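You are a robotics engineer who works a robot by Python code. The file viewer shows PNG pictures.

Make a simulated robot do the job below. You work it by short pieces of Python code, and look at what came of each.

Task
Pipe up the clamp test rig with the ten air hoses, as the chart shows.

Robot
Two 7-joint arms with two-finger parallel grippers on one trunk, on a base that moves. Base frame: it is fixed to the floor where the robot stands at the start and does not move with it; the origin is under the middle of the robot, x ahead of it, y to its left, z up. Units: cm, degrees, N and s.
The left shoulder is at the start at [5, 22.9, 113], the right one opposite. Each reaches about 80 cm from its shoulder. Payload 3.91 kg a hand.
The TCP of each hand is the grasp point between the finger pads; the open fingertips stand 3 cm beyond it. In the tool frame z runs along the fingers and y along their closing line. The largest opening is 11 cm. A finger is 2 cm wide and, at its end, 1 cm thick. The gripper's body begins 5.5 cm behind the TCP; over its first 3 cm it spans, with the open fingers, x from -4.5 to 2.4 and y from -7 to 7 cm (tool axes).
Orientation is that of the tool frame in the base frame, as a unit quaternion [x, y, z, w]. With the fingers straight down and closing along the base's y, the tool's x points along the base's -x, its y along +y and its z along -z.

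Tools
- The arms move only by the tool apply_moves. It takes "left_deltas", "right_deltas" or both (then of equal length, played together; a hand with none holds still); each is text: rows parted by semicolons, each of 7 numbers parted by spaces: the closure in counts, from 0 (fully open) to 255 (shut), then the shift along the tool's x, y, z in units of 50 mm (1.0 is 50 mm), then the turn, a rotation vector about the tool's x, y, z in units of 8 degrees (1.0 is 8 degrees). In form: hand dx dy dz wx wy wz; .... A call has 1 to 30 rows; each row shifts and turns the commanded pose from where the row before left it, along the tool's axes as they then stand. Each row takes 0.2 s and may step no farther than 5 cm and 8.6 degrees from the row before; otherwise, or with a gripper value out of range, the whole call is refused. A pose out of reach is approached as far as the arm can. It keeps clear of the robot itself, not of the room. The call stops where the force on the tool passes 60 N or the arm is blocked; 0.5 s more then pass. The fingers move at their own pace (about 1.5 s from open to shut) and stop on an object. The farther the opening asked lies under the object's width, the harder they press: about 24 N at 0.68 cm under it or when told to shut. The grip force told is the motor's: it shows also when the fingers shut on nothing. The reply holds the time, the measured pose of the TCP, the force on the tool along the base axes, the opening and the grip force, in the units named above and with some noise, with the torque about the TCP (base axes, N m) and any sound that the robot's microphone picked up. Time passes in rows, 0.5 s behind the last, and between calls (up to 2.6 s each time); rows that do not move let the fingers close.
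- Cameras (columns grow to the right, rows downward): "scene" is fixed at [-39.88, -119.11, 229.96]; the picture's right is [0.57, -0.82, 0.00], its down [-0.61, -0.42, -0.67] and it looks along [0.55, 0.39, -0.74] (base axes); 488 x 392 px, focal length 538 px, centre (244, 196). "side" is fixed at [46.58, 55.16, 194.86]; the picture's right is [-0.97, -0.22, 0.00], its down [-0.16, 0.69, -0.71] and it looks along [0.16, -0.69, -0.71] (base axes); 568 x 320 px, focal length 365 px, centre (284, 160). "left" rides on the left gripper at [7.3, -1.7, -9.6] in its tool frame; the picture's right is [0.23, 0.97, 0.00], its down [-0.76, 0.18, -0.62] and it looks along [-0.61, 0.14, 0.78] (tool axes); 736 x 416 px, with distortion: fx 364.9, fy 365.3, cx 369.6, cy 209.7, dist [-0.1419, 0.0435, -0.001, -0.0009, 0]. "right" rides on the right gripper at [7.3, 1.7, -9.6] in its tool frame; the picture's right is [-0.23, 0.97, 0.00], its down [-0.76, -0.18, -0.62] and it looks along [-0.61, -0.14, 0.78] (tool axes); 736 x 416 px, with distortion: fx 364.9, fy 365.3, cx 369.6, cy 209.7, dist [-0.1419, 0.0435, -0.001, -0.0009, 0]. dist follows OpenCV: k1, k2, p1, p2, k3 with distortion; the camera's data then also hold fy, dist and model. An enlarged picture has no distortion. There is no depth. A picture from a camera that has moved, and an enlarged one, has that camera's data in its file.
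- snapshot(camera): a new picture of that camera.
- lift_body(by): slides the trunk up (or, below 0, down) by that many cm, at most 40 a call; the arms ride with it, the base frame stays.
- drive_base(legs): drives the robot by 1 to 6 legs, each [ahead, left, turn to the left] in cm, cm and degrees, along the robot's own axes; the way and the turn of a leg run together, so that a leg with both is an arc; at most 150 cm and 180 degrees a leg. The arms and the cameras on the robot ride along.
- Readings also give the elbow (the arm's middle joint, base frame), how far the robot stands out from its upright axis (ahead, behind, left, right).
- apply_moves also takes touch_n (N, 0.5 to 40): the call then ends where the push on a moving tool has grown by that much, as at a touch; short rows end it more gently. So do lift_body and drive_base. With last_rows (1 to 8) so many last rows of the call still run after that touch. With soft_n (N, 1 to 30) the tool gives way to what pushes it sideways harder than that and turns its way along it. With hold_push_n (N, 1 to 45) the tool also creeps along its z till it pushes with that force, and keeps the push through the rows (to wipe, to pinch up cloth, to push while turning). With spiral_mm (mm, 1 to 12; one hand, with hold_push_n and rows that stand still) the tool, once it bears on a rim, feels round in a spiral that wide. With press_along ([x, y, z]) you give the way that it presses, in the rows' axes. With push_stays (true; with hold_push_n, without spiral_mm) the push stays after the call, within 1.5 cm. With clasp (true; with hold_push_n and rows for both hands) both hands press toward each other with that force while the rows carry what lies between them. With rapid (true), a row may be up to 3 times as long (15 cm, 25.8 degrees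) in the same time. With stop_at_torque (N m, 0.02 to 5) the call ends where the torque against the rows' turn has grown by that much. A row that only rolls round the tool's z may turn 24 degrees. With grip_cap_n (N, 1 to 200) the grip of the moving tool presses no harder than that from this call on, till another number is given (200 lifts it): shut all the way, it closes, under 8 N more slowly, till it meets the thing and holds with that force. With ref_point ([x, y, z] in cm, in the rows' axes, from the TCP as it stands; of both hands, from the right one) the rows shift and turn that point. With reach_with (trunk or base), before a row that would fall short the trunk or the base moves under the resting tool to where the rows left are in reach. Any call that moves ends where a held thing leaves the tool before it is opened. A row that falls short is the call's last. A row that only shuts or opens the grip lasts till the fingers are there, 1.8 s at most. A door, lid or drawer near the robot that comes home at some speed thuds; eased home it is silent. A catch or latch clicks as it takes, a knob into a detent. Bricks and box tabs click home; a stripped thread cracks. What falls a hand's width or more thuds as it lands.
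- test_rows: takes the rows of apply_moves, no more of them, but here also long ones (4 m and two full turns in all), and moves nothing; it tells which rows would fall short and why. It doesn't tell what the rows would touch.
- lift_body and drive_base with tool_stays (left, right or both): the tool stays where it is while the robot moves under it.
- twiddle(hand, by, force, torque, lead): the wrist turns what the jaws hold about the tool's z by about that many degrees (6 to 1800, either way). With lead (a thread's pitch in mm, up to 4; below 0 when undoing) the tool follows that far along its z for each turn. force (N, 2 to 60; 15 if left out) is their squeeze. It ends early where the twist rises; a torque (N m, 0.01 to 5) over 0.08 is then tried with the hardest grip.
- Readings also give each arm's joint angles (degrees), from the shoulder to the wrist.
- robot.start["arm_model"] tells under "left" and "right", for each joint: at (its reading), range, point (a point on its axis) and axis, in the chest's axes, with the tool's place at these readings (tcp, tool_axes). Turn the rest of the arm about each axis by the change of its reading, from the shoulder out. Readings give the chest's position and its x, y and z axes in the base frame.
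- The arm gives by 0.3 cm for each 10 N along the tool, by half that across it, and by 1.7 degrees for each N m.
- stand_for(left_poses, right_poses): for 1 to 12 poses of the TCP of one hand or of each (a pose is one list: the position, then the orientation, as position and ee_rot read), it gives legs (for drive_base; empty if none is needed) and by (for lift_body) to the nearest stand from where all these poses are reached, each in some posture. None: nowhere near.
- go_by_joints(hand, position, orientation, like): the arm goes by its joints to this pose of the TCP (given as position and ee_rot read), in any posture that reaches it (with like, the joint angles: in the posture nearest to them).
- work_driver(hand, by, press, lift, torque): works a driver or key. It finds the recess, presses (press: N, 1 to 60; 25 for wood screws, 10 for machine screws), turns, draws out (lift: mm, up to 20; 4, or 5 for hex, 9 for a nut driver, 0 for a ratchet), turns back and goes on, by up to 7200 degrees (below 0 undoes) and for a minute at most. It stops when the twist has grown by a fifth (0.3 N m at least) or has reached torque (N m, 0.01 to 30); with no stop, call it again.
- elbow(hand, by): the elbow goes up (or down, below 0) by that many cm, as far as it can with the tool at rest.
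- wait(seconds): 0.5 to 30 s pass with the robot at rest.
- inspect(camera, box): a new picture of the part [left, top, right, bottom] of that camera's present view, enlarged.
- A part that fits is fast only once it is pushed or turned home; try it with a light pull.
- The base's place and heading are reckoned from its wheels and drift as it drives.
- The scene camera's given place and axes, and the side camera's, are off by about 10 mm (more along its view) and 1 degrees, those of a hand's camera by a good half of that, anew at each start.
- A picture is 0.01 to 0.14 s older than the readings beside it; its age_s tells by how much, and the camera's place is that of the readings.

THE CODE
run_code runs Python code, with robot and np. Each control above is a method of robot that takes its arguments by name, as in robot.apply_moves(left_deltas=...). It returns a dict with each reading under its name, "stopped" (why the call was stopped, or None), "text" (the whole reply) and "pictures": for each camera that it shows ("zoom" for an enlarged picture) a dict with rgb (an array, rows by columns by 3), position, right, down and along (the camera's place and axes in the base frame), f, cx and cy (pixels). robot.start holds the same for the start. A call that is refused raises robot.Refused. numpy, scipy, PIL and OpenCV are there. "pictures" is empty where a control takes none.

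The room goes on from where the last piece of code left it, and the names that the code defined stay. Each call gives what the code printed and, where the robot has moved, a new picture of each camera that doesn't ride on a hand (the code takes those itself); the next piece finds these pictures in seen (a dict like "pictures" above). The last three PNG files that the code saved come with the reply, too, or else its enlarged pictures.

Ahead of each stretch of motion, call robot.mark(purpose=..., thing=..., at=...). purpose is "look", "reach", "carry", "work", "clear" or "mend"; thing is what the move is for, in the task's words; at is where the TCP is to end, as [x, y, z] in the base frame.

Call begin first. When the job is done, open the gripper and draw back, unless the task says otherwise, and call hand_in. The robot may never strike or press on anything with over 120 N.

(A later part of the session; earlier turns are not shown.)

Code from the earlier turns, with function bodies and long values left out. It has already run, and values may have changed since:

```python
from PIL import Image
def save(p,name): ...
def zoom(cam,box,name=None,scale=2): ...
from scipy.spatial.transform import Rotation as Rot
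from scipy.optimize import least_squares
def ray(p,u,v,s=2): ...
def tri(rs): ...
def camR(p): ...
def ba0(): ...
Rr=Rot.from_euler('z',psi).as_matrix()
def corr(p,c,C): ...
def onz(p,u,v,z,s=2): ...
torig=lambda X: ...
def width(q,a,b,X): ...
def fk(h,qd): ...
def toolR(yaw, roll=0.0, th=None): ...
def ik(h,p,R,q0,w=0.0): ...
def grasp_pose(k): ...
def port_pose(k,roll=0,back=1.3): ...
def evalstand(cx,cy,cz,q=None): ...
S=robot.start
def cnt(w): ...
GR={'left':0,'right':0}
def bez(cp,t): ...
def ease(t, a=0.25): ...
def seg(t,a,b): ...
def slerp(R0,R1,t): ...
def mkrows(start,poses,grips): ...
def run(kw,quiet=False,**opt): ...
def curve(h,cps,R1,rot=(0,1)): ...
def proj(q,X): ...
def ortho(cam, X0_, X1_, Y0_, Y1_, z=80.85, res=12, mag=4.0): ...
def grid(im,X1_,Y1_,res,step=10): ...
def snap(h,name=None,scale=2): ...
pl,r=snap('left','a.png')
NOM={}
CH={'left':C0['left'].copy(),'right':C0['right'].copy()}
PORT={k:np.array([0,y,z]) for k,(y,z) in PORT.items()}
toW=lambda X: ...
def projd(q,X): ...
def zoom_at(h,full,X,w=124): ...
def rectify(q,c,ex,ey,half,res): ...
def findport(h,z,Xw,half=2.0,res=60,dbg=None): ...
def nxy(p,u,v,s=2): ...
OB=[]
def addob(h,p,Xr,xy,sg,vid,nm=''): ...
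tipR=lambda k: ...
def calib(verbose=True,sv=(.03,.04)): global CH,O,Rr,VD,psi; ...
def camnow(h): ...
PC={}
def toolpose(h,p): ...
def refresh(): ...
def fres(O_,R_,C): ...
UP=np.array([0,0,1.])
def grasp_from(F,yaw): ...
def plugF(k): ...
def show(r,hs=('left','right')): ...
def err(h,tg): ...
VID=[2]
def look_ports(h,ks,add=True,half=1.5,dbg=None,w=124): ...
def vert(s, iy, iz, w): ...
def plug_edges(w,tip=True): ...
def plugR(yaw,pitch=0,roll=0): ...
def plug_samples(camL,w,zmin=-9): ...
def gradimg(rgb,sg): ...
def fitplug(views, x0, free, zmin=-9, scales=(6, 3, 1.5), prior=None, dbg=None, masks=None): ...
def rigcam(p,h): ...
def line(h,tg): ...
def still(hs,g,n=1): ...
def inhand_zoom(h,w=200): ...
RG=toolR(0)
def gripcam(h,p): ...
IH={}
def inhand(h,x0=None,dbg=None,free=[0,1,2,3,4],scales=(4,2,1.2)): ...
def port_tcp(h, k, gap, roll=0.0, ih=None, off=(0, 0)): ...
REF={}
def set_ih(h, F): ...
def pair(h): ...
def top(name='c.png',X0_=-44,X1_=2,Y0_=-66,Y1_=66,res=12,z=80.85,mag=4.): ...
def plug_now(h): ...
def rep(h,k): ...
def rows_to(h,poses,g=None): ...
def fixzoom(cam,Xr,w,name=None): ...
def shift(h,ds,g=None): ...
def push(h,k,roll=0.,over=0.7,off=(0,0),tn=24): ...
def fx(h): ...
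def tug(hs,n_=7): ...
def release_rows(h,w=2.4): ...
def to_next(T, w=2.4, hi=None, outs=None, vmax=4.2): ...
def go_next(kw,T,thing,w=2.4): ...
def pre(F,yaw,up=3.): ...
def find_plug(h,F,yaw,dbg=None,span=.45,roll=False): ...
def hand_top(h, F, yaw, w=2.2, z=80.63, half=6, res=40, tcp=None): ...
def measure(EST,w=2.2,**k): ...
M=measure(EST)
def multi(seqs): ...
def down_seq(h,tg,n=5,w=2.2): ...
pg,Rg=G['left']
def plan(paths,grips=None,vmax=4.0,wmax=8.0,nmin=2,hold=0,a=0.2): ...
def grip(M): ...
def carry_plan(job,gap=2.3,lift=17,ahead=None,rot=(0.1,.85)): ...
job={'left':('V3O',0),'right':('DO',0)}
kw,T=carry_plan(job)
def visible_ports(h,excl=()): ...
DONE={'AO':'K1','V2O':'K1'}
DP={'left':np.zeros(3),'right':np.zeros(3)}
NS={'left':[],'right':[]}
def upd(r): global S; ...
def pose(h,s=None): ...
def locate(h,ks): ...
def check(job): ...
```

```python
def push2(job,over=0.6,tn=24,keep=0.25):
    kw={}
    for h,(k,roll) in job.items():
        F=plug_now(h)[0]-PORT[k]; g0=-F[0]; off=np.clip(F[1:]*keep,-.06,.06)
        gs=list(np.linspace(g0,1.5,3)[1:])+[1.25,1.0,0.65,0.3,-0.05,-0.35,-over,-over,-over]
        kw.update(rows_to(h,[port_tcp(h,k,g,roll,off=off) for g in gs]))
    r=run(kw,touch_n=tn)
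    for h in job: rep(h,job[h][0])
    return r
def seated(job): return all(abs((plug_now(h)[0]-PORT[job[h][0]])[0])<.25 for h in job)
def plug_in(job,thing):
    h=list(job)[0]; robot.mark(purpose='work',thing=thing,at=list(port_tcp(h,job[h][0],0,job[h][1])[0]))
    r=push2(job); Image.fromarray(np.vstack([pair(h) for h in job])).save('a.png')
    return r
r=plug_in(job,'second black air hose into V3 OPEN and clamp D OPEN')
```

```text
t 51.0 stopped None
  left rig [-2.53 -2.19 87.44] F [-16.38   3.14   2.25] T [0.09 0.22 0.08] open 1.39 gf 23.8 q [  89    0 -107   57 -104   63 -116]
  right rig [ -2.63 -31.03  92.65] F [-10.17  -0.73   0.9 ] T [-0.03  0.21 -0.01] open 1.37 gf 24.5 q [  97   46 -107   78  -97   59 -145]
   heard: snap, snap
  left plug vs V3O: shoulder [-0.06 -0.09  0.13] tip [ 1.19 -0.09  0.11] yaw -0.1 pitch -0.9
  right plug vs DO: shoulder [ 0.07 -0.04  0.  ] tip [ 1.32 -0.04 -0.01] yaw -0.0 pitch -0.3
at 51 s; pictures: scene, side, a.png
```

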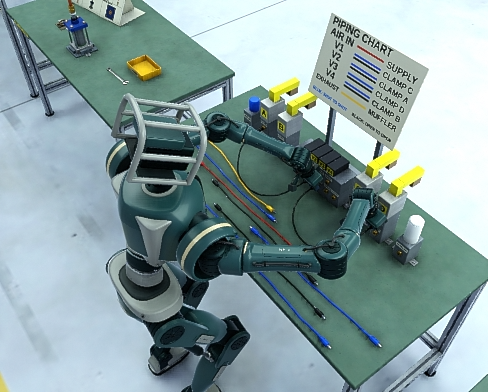

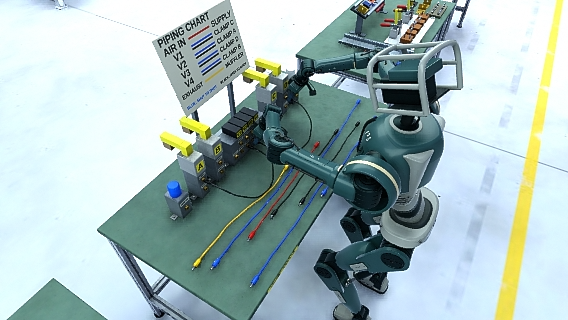

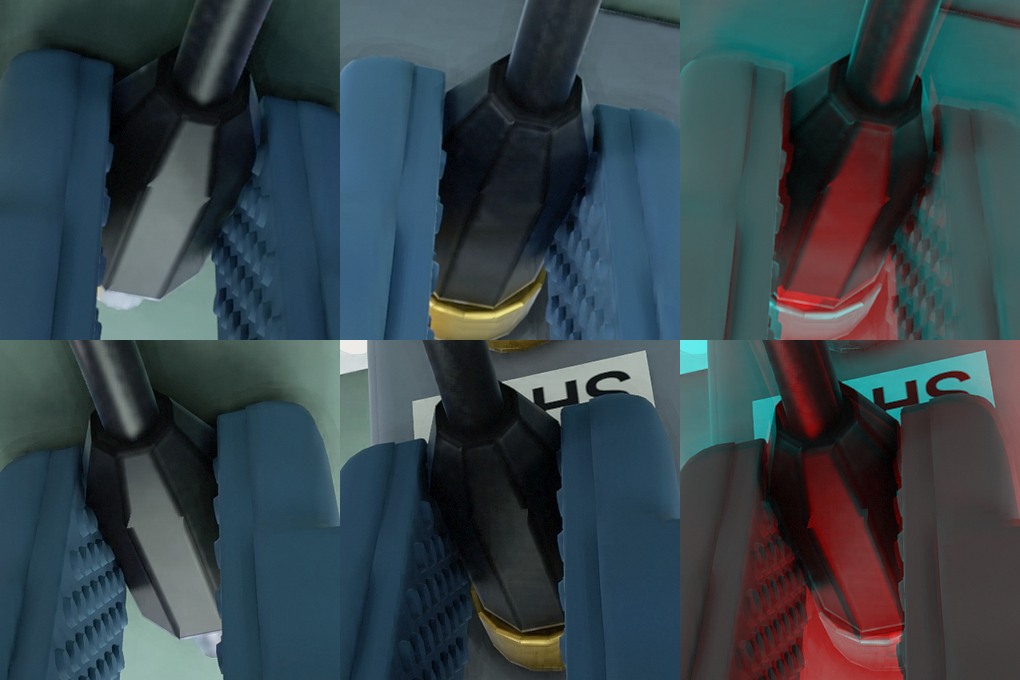

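```python
BOX={}
for h in('left','right'):
    u,v=projd(gripcam(h,PC[h]),RG@np.array([0,0,2.8])); BOX[h]=(int(u),int(v))
def inhand_zoom(h,w=200):
    u,v=BOX[h]; hh=int(w*416/736); return robot.inspect(camera=h,box=[u-w//2,v-hh//2,u-w//2+w,v-hh//2+hh])['pictures']['zoom']
def tug_job(job,hose,thing):
    robot.mark(purpose='work',thing=thing+', light pull',at=list(pose(list(job)[0])[0]))
    r=tug(list(job),7)
    for h in job: rep(h,job[h][0]); DONE[job[h][0]]=hose
tug_job(job,'K2','second black air hose')
top('a.png');
```

```text
t 51.9 stopped None
  left rig [-2.66 -2.16 87.34] F [ 6.88 -1.87 -0.48] T [-0.04 -0.19 -0.07] open 1.39 gf 23.9 q [  90    2 -108   60 -106   62 -114]
  right rig [ -2.65 -31.05  92.65] F [ 1.54 -0.12  2.08] T [-0.   -0.09 -0.04] open 1.37 gf 23.9 q [  97   47 -107   80  -98   58 -144]
  left plug vs V3O: shoulder [-0.14 -0.07  0.08] tip [ 1.11 -0.08  0.09] yaw -0.3 pitch 0.3
  right plug vs DO: shoulder [ 0.09 -0.06  0.05] tip [ 1.34 -0.05  0.06] yaw 0.0 pitch 0.6
at 52 s; pictures: scene, side, a.png
```

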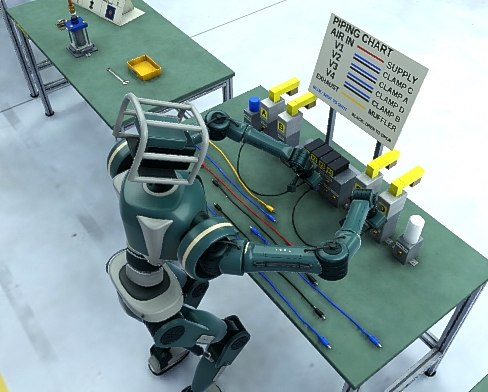

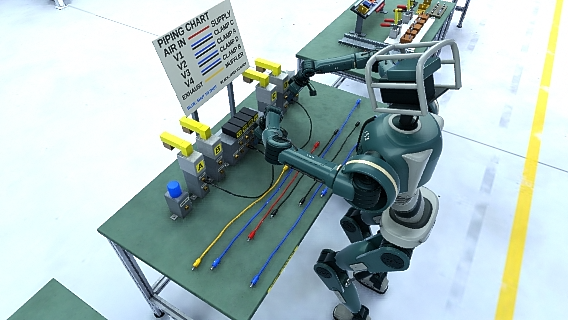

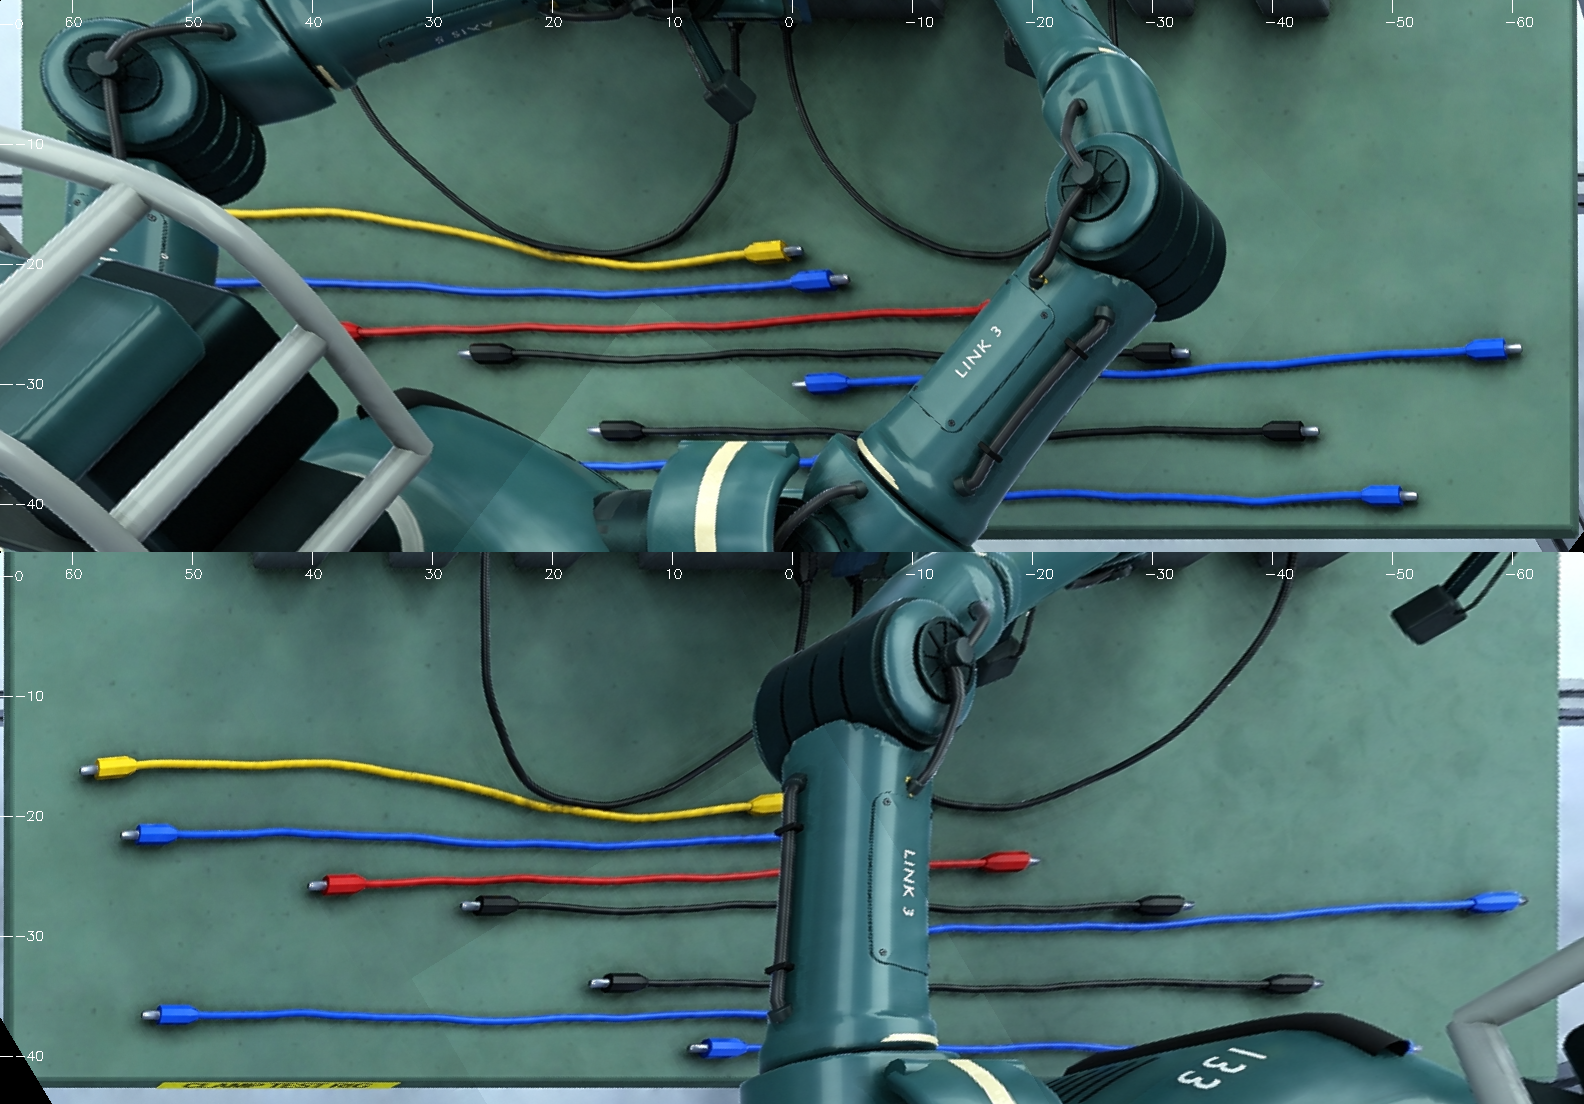

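```python
def next_hose(EST,thing,w=2.4,hi=None,go=True,up=3.2):
    global T
    T={h:pre(np.array(EST[h][0],float),EST[h][1],up=up) for h in EST}
    if GR['left']==255 or GR['right']==255:
        robot.mark(purpose='clear',thing='plugged air hose',at=list(pose('left')[0]))
        run({h+'_deltas':release_rows(h,w) for h in T if GR[h]==255},quiet=True)
    kw,n,paths=to_next(T,w=w,hi=hi); t=robot.test_rows(**kw)['text']; print(n,t)
    if not go or 'every row is in reach' not in t:
        for s in np.linspace(0,1,11): print(round(s,1),*[torig(paths[h](s)[0]) for h in paths])
        return kw
    robot.mark(purpose='reach',thing=thing,at=list(T[list(T)[0]][0])); run(kw)
EST={'left':([-16.3,57.6],95.),'right':([-19.1,0.4],-86.)}
kw=next_hose(EST,'yellow air hose',hi={'left':101,'right':99},go=False)
```

```text
22 every row is in reach
0.0 [-2.67 -2.19 87.35] [ -2.77 -31.15  92.64]
0.1 [-3.79 -1.7  90.43] [ -3.91 -30.85  95.25]
0.2 [-5.49  1.13 93.33] [ -5.77 -29.17  97.06]
0.3 [-7.55  7.15 95.66] [ -8.16 -25.59  98.08]
0.4 [-9.73 16.   97.1 ] [-10.81 -20.34  98.31]
0.5 [-11.79  26.46  97.5 ] [-13.44 -14.13  97.75]
0.6 [-13.55  36.92  96.78] [-15.76  -7.91  96.47]
0.7 [-14.86  45.77  95.04] [-17.55  -2.66  94.54]
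0.8 [-15.67  51.79  92.52] [-18.69   0.92  92.13]
0.9 [-16.02  54.62  89.58] [-19.19   2.6   89.44]
1.0 [-16.08  55.11  86.79] [-19.27   2.89  86.79]
at 53 s; pictures: scene, side
```

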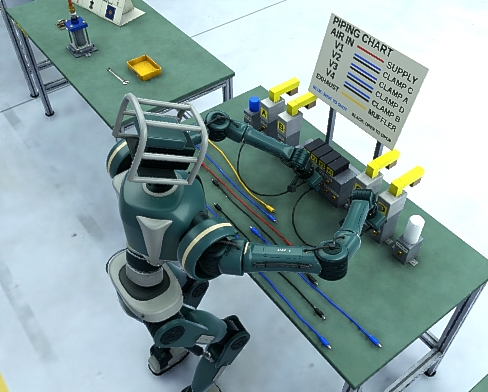

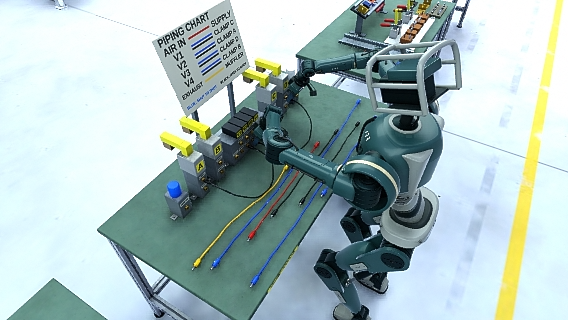

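```python
robot.mark(purpose='reach',thing='yellow air hose',at=list(T['left'][0])); r=run(kw)
def rigcam(p,h):
    q=corr(p,h,CH); q['position']=torig(q['position']+DP[h])
    for k in('right','down','along'): q[k]=Rr.T@q[k]
    return q
M=measure(EST)
Image.fromarray(np.vstack([PC['left']['rgb'],PC['right']['rgb']])).save('b.png')
```

```text
t 57.4 stopped None
  left rig [-16.22  55.25  86.65] F [-0.07 -0.12 -0.1 ] T [-0.02  0.03  0.  ] open 2.34 gf 0.0 q [  98   64 -120   75 -105   77  -68]
  right rig [-19.45   2.91  86.75] F [-0.15  0.48 -0.2 ] T [-0.01 -0.    0.  ] open 2.36 gf 0.0 q [  89   -9 -107   68  -92   98  -18]
plug left [-16.34, 58.1, 94.22, 0.0] s 0.65 | free z 81.34 pitch -0.7 roll -2.4 s 0.68
plug right [-19.14, 0.36, -84.65, 0.0] s 0.65 | free z 81.30 pitch 1.4 roll 2.3 s 0.69
at 57 s; pictures: scene, side, a.png, b.png
```

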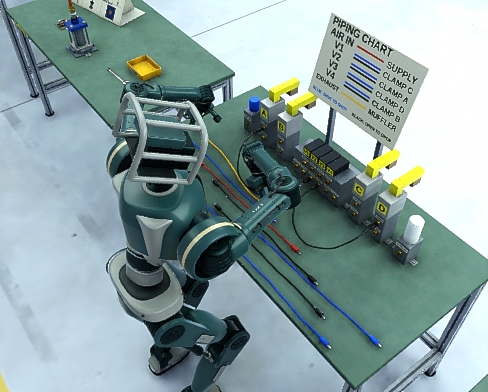

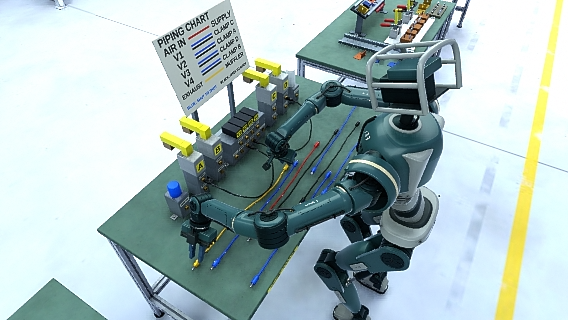

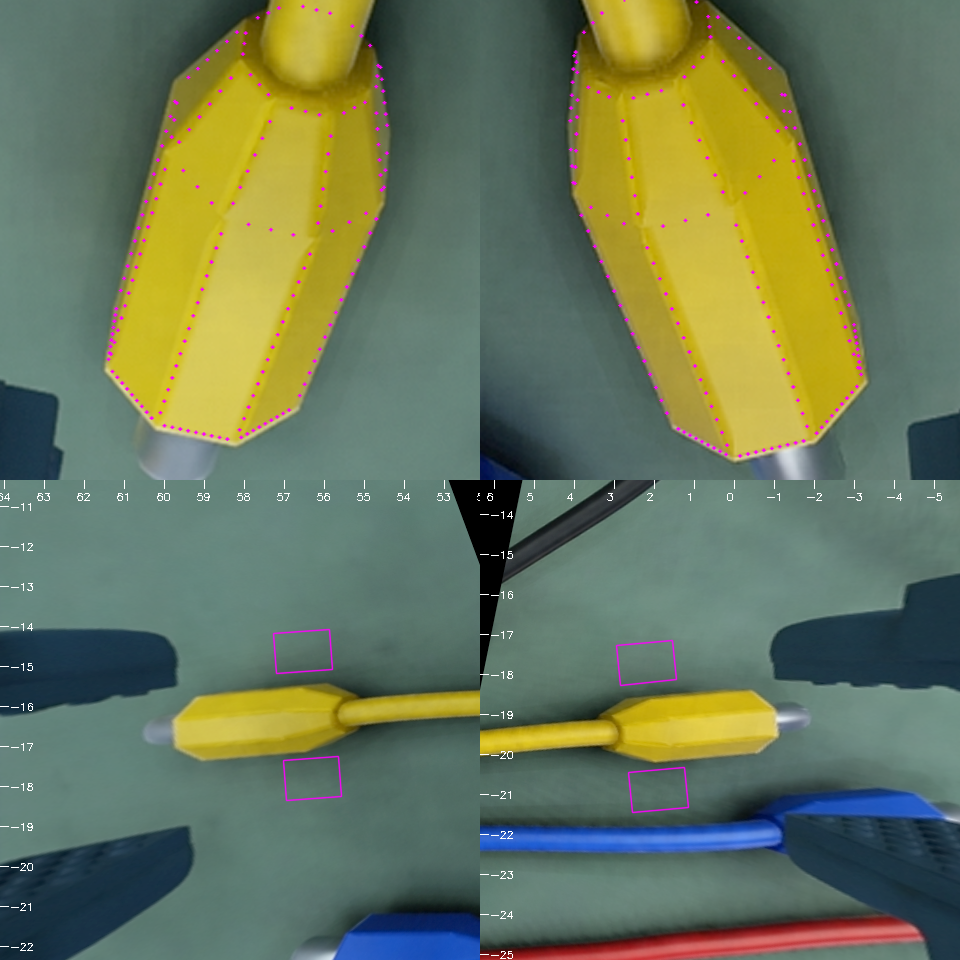

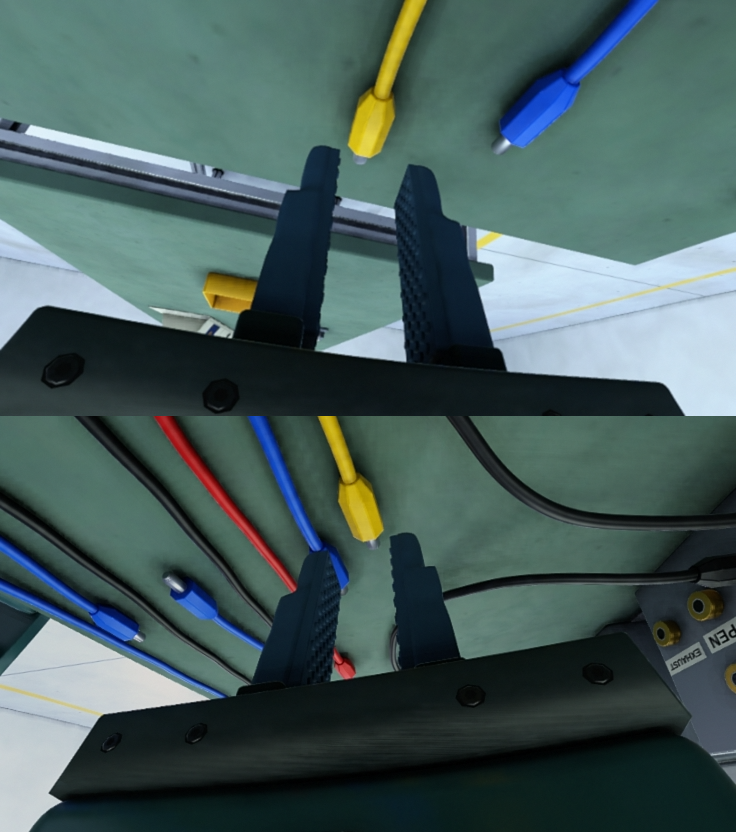

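```python
def take(M,thing,w=2.2,seqs=None):
    G={h:grasp_from(*M[h]) for h in M}
    seqs=seqs or {}; seqs={h:seqs.get(h) or down_seq(h,G[h],n=5,w=w) for h in M}
    n=max(len(s) for s in seqs.values())
    for h in seqs: s=seqs[h]; seqs[h]=s+[s[-1]]*(n-len(s))+[(s[-1][0],s[-1][1],255)]*2
    robot.mark(purpose='reach',thing=thing,at=list(G[list(M)[0]][0]))
    r=run(multi(seqs),touch_n=8); dbg=[]
    if r['stopped']: return r
    for h in M:
        set_ih(h,M[h][0])
        x,s=fitplug([gripcam(h,REF[h])],IH[h],[0,1,3],zmin=.2,scales=(2.5,1.2),dbg=dbg); print('   seen',np.round(x[[0,1,3]],2).tolist(),'s %.2f'%s)
    Image.fromarray(np.hstack(dbg)).save('a.png'); return r
def carry_plan(job,gap=2.3,lift=17,back=0.,rot=(0.1,.85),vmax=4.0,side=None):
    T={h:port_tcp(h,job[h][0],gap,job[h][1]) for h in job}; paths={}; top_=toW([0,0,83.6+lift])[2]
    for h in T:
        p0=pose(h)[0]; pt=T[h][0]; B=Rr@[-back,0,0]; sd=Rr@[0,(side or {}).get(h,0),0]
        c1=p0+UP*lift*.8+B; c2=p0+UP*lift*1.25+(pt-p0)*[.2,.2,0]+B*1.5
        c3=pt+Rr@[-8,0,0]+B*.5+sd; c3[2]=top_+lift*.3; c4=pt+Rr@[-2.5,0,6]+sd; c5=pt+Rr@[-2.,0,0]+sd*.3
        paths[h]=curve(h,[c1,c2,c3,c4,c5,pt],T[h][1],rot=rot)
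    kw,n=plan(paths,vmax=vmax,wmax=7.8); print(n,robot.test_rows(**kw)['text'])
    for s in np.linspace(0,1,11): print(round(s,1),*[torig(paths[h](s)[0]) for h in paths],'%.1f'%np.linalg.norm(paths['left'](s)[0]-paths['right'](s)[0]))
    return kw,T
M['left'][0][1]-=0.15
r=take(M,'yellow air hose',w=2.15)
job={'left':('EXH',0),'right':('MUF',0)}
kw,T=carry_plan(job,lift=20,back=7,rot=(.12,.7),vmax=4.4)
```

```text
t 59.9 stopped None
  left rig [-15.97  55.36  83.57] F [-0.5   0.4   0.05] T [0.   0.02 0.02] open 1.33 gf 23.9 q [  94   62 -120   73 -105   72  -68]
  right rig [-19.46   2.94  83.57] F [ 0.4  -0.25  0.06] T [-0.01  0.04  0.  ] open 1.38 gf 24.6 q [  86  -10 -109   66  -94   95  -19]
IH left [2.604, 0.0, -2.525, 0.0, -0.107, 0.0, 1.445]
   seen [2.77, 0.03, 0.32] s 0.55
IH right [2.598, 0.0, -2.514, 0.0, 0.079, 0.0, 1.445]
   seen [2.61, -0.05, -0.47] s 0.56
25 every row is in reach
0.0 [-15.97  55.36  83.57] [-19.46   2.94  83.57] 52.5
0.1 [-19.26  53.03  92.09] [-22.63   1.34  92.09] 51.8
0.2 [-20.65  45.63  98.29] [-23.62  -3.71  98.29] 49.4
0.3 [-20.24  34.29 101.96] [-22.61 -11.46 101.96] 45.8
0.4 [-18.41  21.31 103.03] [-20.09 -20.32 103.03] 41.7
0.5 [-15.68   9.12 101.76] [-16.7  -28.64 101.76] 37.8
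0.6 [-12.62  -0.43  98.72] [-13.14 -35.17  98.72] 34.7
0.7 [-9.8  -6.55 94.78] [ -9.99 -39.35  94.78] 32.8
0.8 [-7.58 -9.49 90.96] [ -7.61 -41.36  90.96] 31.9
0.9 [ -6.06 -10.33  88.26] [ -6.04 -41.93  88.26] 31.6
1.0 [ -4.91 -10.4   87.32] [ -4.89 -41.98  87.32] 31.6
at 60 s; pictures: scene, side, a.png
```

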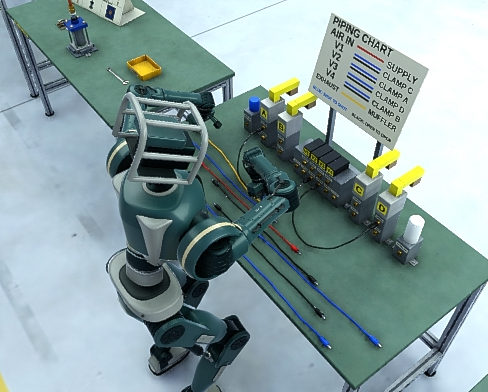

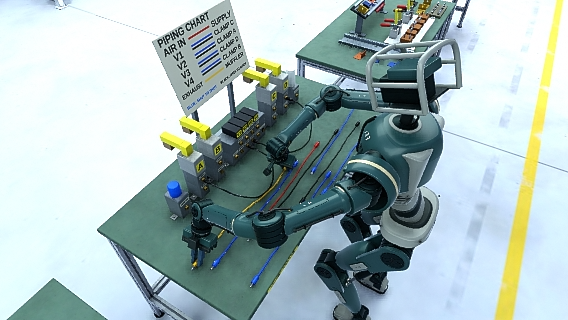

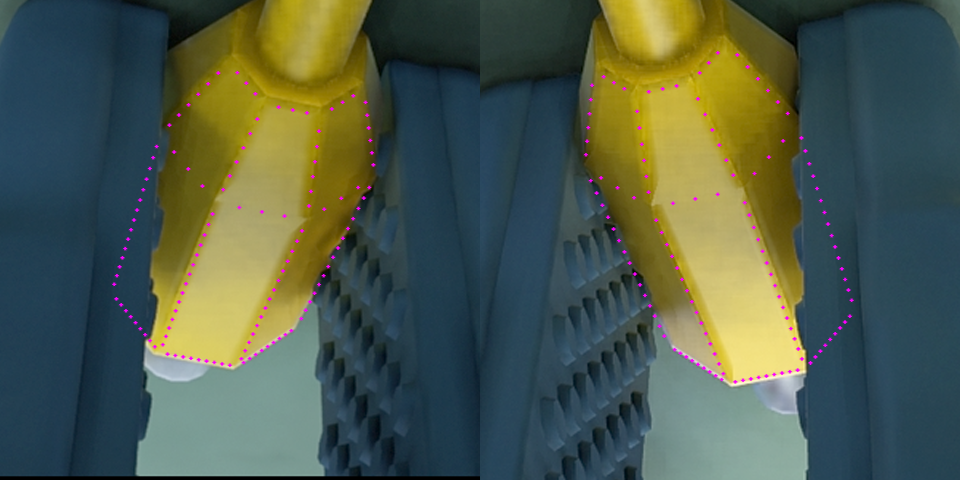

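```python
IH['left'][0]=2.74
robot.mark(purpose='carry',thing='yellow air hose',at=list(T['left'][0]))
r=run(kw); check(job)
```

```text
t 65.5 stopped None
  left rig [ -5.24 -10.43  87.23] F [ 0.55 -0.77  0.3 ] T [-0.02 -0.02 -0.01] open 1.42 gf 23.9 q [  88  -12 -107   49 -105   65 -111]
  right rig [ -4.53 -42.02  86.98] F [-0.25 -0.91 -0.2 ] T [ 0.02 -0.   -0.06] open 1.37 gf 23.9 q [  92   56 -110   73  -92   49 -161]
left CS off [-0.    0.13  0.13] r 0.429 rms 0.005 sc 0.49 fr 1.00 
left V1O off [-0.   -0.15  0.1 ] r 0.428 rms 0.004 sc 0.48 fr 1.00 
left SUP off [-0.   -0.21  0.1 ] r 0.427 rms 0.005 sc 0.48 fr 1.00 
   left pose fix [-0.16 -0.05 -0.04] (readings say [-0.19 -0.15 -0.04] ) cost 1.4
right DS off [-0.   -0.16 -0.03] r 0.428 rms 0.005 sc 0.48 fr 1.00 
   right pose fix [-0.11  0.09  0.09] (readings say [-0.17  0.03  0.11] ) cost 1.1
  left plug vs EXH: shoulder [-2.56 -0.01 -0.11] tip [-1.31 -0.01 -0.11] yaw -0.1 pitch 0.0
  right plug vs MUF: shoulder [-1.96  0.05 -0.3 ] tip [-0.71  0.05 -0.29] yaw 0.1 pitch 0.1
at 66 s; pictures: scene, side, a.png, b.png
```

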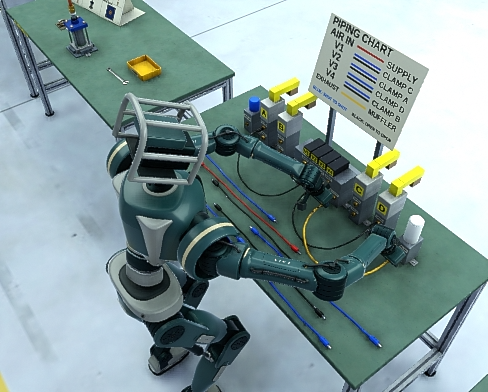

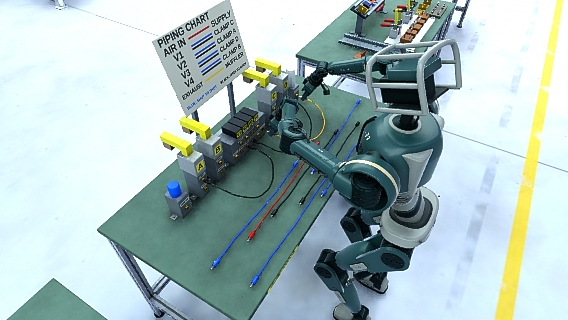

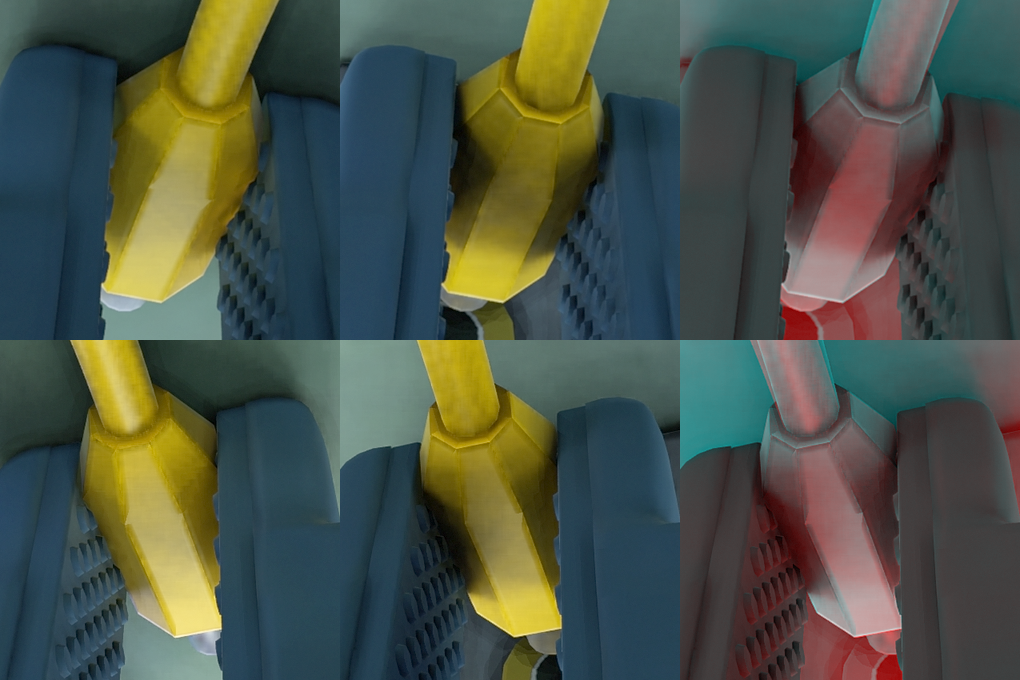

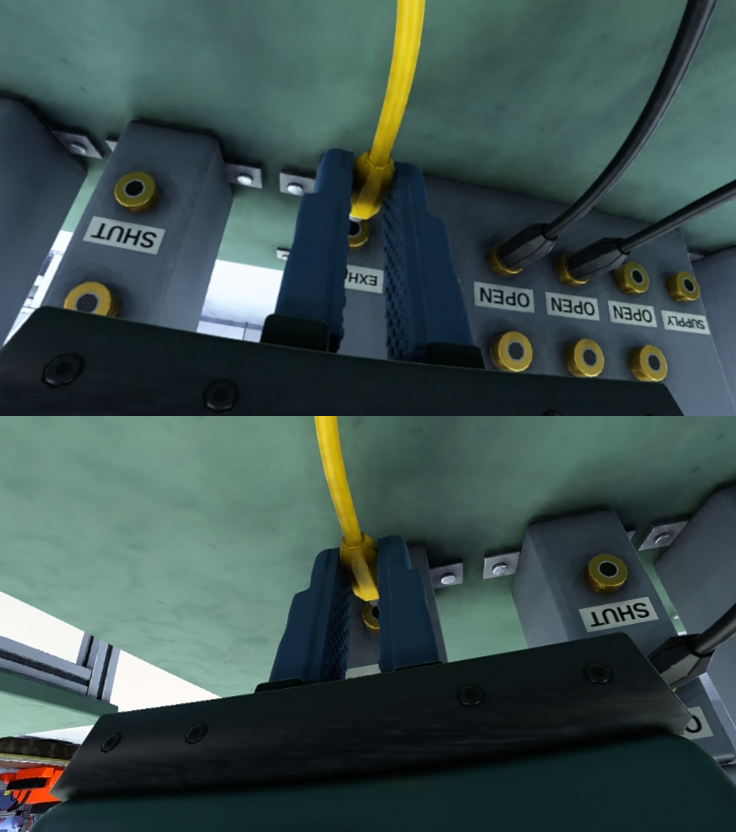

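```python
def push2(job,over=0.62,tn=24,keep=0.1):
    kw={}
    for h,(k,roll) in job.items():
        F=plug_now(h)[0]-PORT[k]; g0=-F[0]; off=np.clip(F[1:]*keep,-.04,.04)
        gs=list(np.linspace(g0,1.55,3)[1:])+[1.3,1.0,0.65,0.3,-0.05,-0.35,-over,-over,-over]
        kw.update(rows_to(h,[port_tcp(h,k,g,roll,off=off) for g in gs]))
    r=run(kw,touch_n=tn)
    for h in job: rep(h,job[h][0])
    return r
def tug(hs,n_=7):
    kw={}
    for h in hs:
        Ty=(Rr.T@np.array(S[h+'_wrist_torque']))[1]; f=0.5*(-fx(h)+Ty/0.0175)
        d=(max(f,0)+n_)*0.048; kw.update(shift(h,[[-d*f_,0,0] for f_ in(.5,1,1,1)]))
    return run(kw)
r=plug_in(job,'yellow air hose into EXHAUST and MUFFLER')
if r['text'].count('snap')==2 and seated(job): tug_job(job,'Y','yellow air hose'); top('b.png')
```

```text
t 67.9 stopped None
  left rig [ -2.66 -10.5   87.35] F [-14.66   5.5    0.83] T [0.14 0.27 0.14] open 1.42 gf 24.3 q [  85  -18 -105   32 -102   65 -123]
  right rig [ -2.41 -42.05  87.31] F [-10.14   0.85  -1.93] T [0.01 0.31 0.  ] open 1.4 gf 24.4 q [  90   51 -108   65  -88   50 -166]
   heard: snap, snap
  left plug vs EXH: shoulder [ 0.05 -0.09 -0.01] tip [ 1.3  -0.09 -0.03] yaw -0.0 pitch -0.9
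  right plug vs MUF: shoulder [ 0.16 -0.06 -0.04] tip [ 1.41 -0.06 -0.05] yaw 0.1 pitch -0.6
t 68.8 stopped None
  left rig [ -2.67 -10.39  87.32] F [ 6.09 -1.58  1.05] T [-0.01 -0.21 -0.07] open 1.42 gf 23.2 q [  86  -16 -106   38 -103   64 -118]
  right rig [ -2.6  -42.01  87.25] F [ 9.18 -2.3  -4.2 ] T [-0.05 -0.08 -0.07] open 1.4 gf 23.7 q [  91   53 -108   68  -90   49 -163]
  left plug vs EXH: shoulder [ 0.1  -0.01  0.02] tip [ 1.35 -0.01  0.03] yaw -0.2 pitch 0.4
  right plug vs MUF: shoulder [ 0.01 -0.03 -0.05] tip [ 1.26 -0.03 -0.04] yaw -0.2 pitch 0.5
at 69 s; pictures: scene, side, a.png, b.png
```

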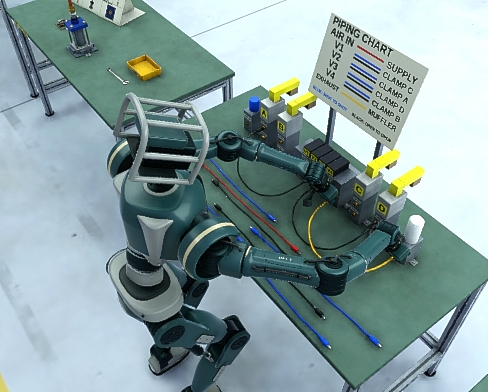

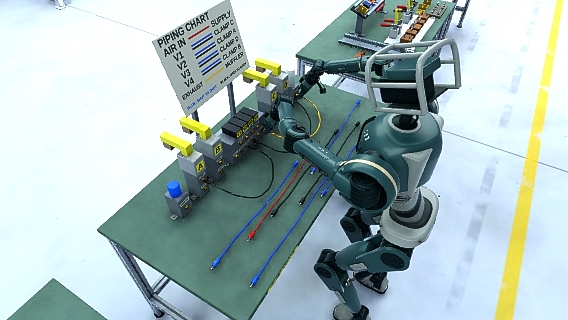

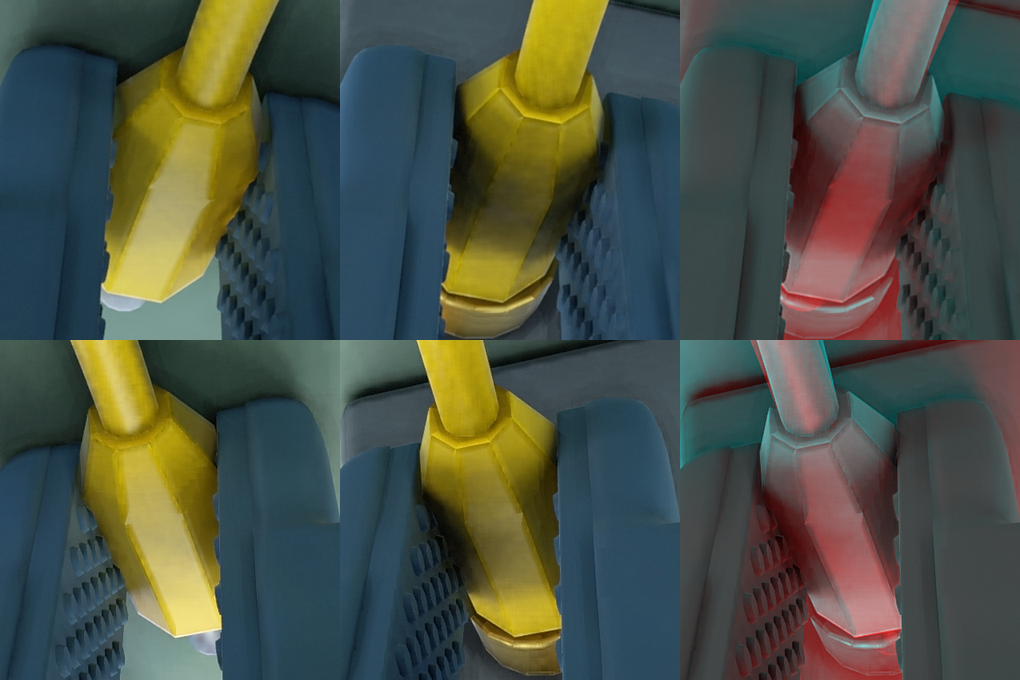

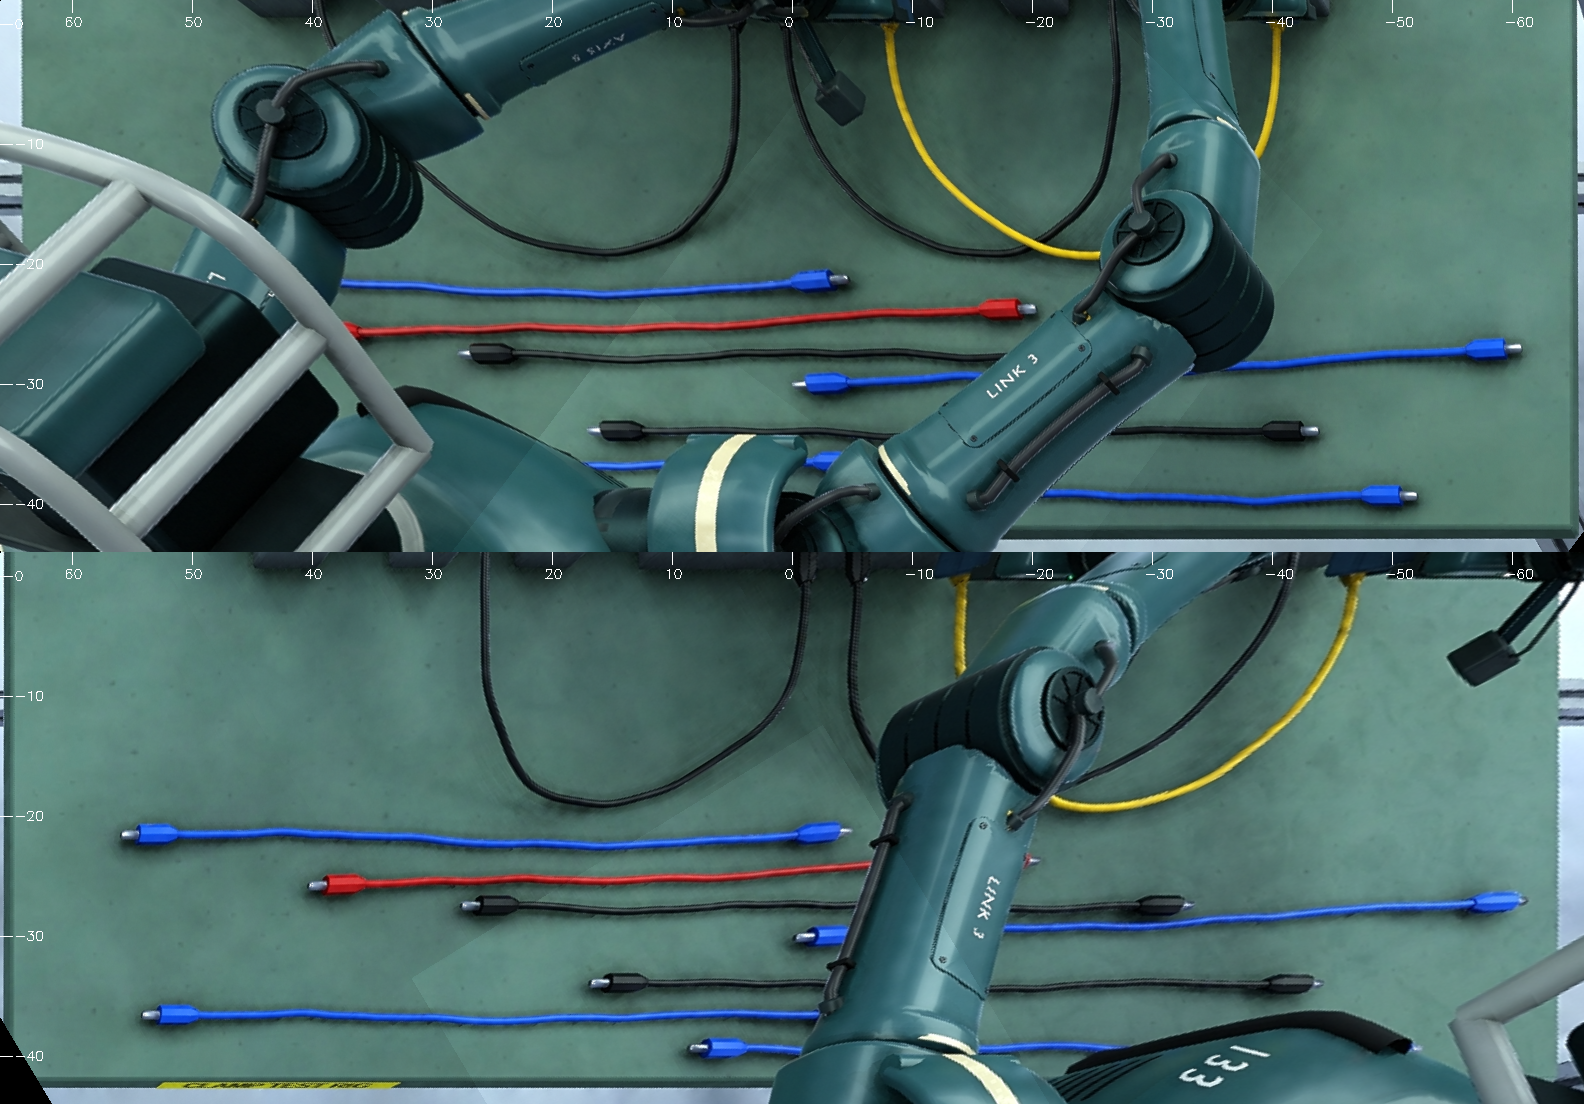

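```python
def tool_on_plane(h,p,u,v,axis,val,s=2):
    xy=nxy(p,u,v,s); o,R0=NOM[h]; R=R0@Rot.from_rotvec(CH[h][3:]).as_matrix(); o=o+R0@CH[h][:3]; d=R@np.r_[xy,1]; return o+d*(val-o[axis])/d[axis]
for nm,u,v,x in[('tip outer L',597,378,1),('step outer L',567,380,1),('base outer L',492,618,1),('step outer R',924,447,1),('base outer R',995,697,1),('carriage L',468,622,1.2),('carriage R',1012,703,1.2),('rail L',85,612,2.4),('rail R',1332,768,2.4)]:
    print(nm,tool_on_plane('left',pl,u,v,0,x))
s1=fixzoom('scene',[-10,24,85],90,'a.png'); s2=fixzoom('side',[-10,24,85],110,'b.png')
```

```text
tip outer L [ 1.   -2.32  0.22]
step outer L [ 1.   -2.72  0.04]
base outer L [ 1.   -2.73 -4.06]
step outer R [1.   2.72 0.03]
base outer R [ 1.    2.73 -4.22]
carriage L [ 1.2  -2.9  -4.29]
carriage R [ 1.2   2.78 -4.4 ]
rail L [ 2.4  -5.35 -5.57]
rail R [ 2.4   5.3  -5.58]
at 69 s; pictures: a.png, b.png
```

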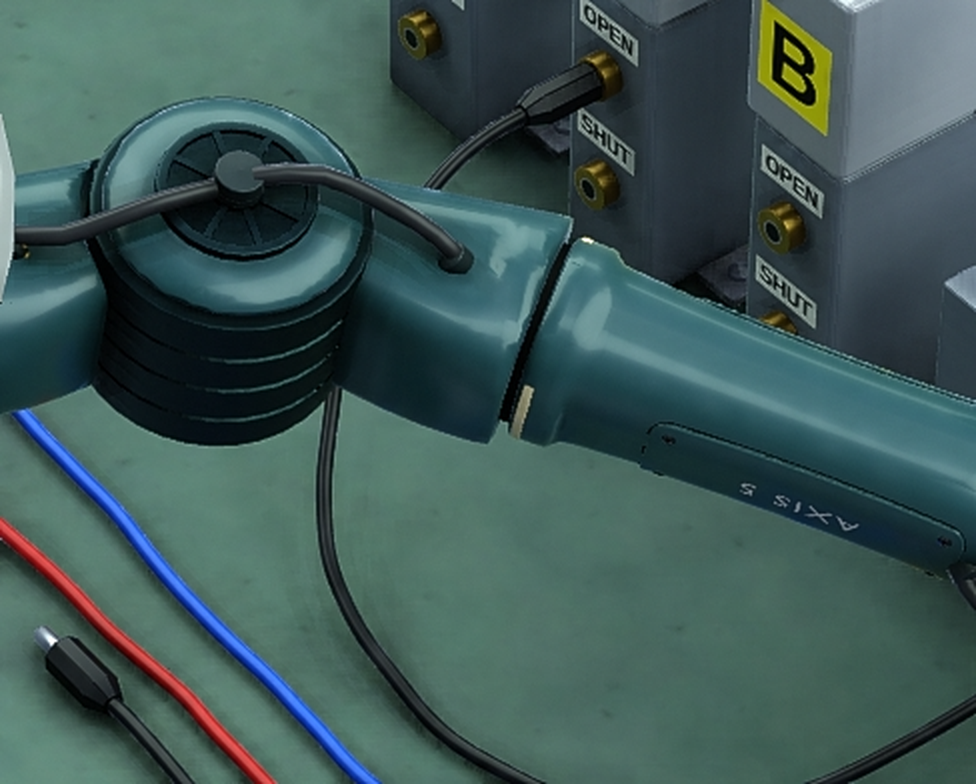

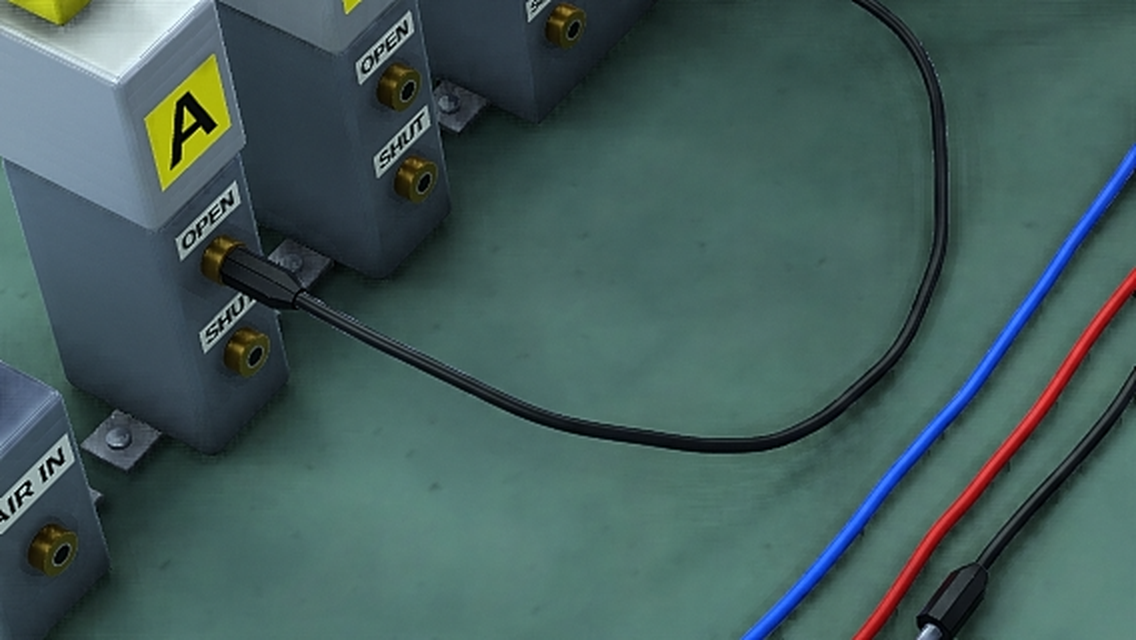

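```python
EST={'left':([-21.75,54.6],91.),'right':([-21.45,-3.3],-86.)}
kw=next_hose(EST,'blue air hose',hi={'left':102,'right':102},go=False)
```

```text
23 every row is in reach
0.0 [ -2.89 -10.4   87.26] [ -2.64 -41.9   87.39]
0.1 [-4.06 -9.87 90.42] [ -3.8  -41.55  90.54]
0.2 [-6.04 -6.79 93.52] [ -5.78 -39.52  93.62]
0.3 [-8.67 -0.22 96.05] [ -8.43 -35.2   96.12]
0.4 [-11.68   9.43  97.65] [-11.47 -28.86  97.69]
0.5 [-14.73  20.84  98.1 ] [-14.55 -21.35  98.13]
0.6 [-17.47  32.25  97.35] [-17.32 -13.85  97.36]
0.7 [-19.61  41.9   95.48] [-19.49  -7.51  95.49]
0.8 [-20.99  48.48  92.77] [-20.89  -3.19  92.77]
0.9 [-21.6   51.57  89.67] [-21.52  -1.16  89.67]
1.0 [-21.71  52.1   86.79] [-21.62  -0.81  86.79]
at 70 s; pictures: scene, side
```

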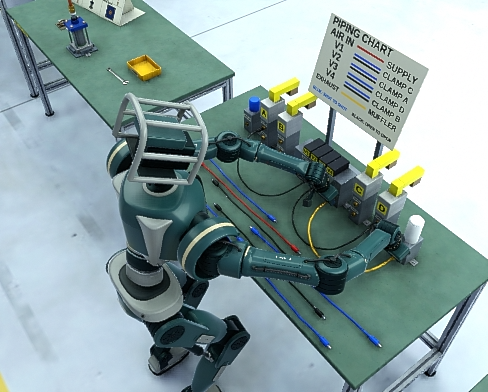

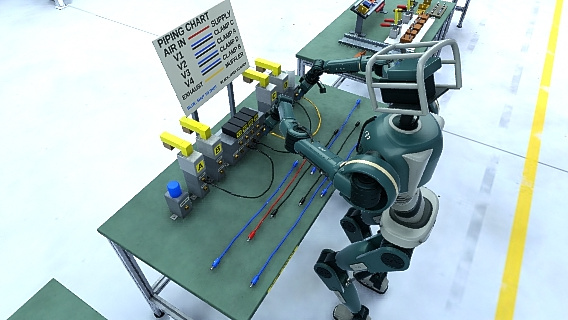

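```python
robot.mark(purpose='reach',thing='blue air hose',at=list(T['left'][0])); r=run(kw)
W0=1.47
M=measure(EST)
```

```text
t 74.8 stopped None
  left rig [-21.72  52.08  86.72] F [-0.86 -0.26 -0.1 ] T [-0.03  0.01  0.  ] open 2.38 gf 0.1 q [  99   74 -118   95 -112   81  -62]
  right rig [-21.81  -0.98  86.85] F [0.51 0.05 0.  ] T [-0.02  0.01  0.01] open 2.34 gf 0.1 q [  92   -1 -110   82  -91   95  -12]
plug left [-21.72, 54.77, 90.02, 0.0] s 0.62 | free z 81.21 pitch -0.8 roll -2.2 s 0.64
plug right [-21.57, -3.42, -85.24, 0.0] s 0.62 | free z 81.11 pitch -0.6 roll 1.8 s 0.63
at 75 s; pictures: scene, side, a.png
```

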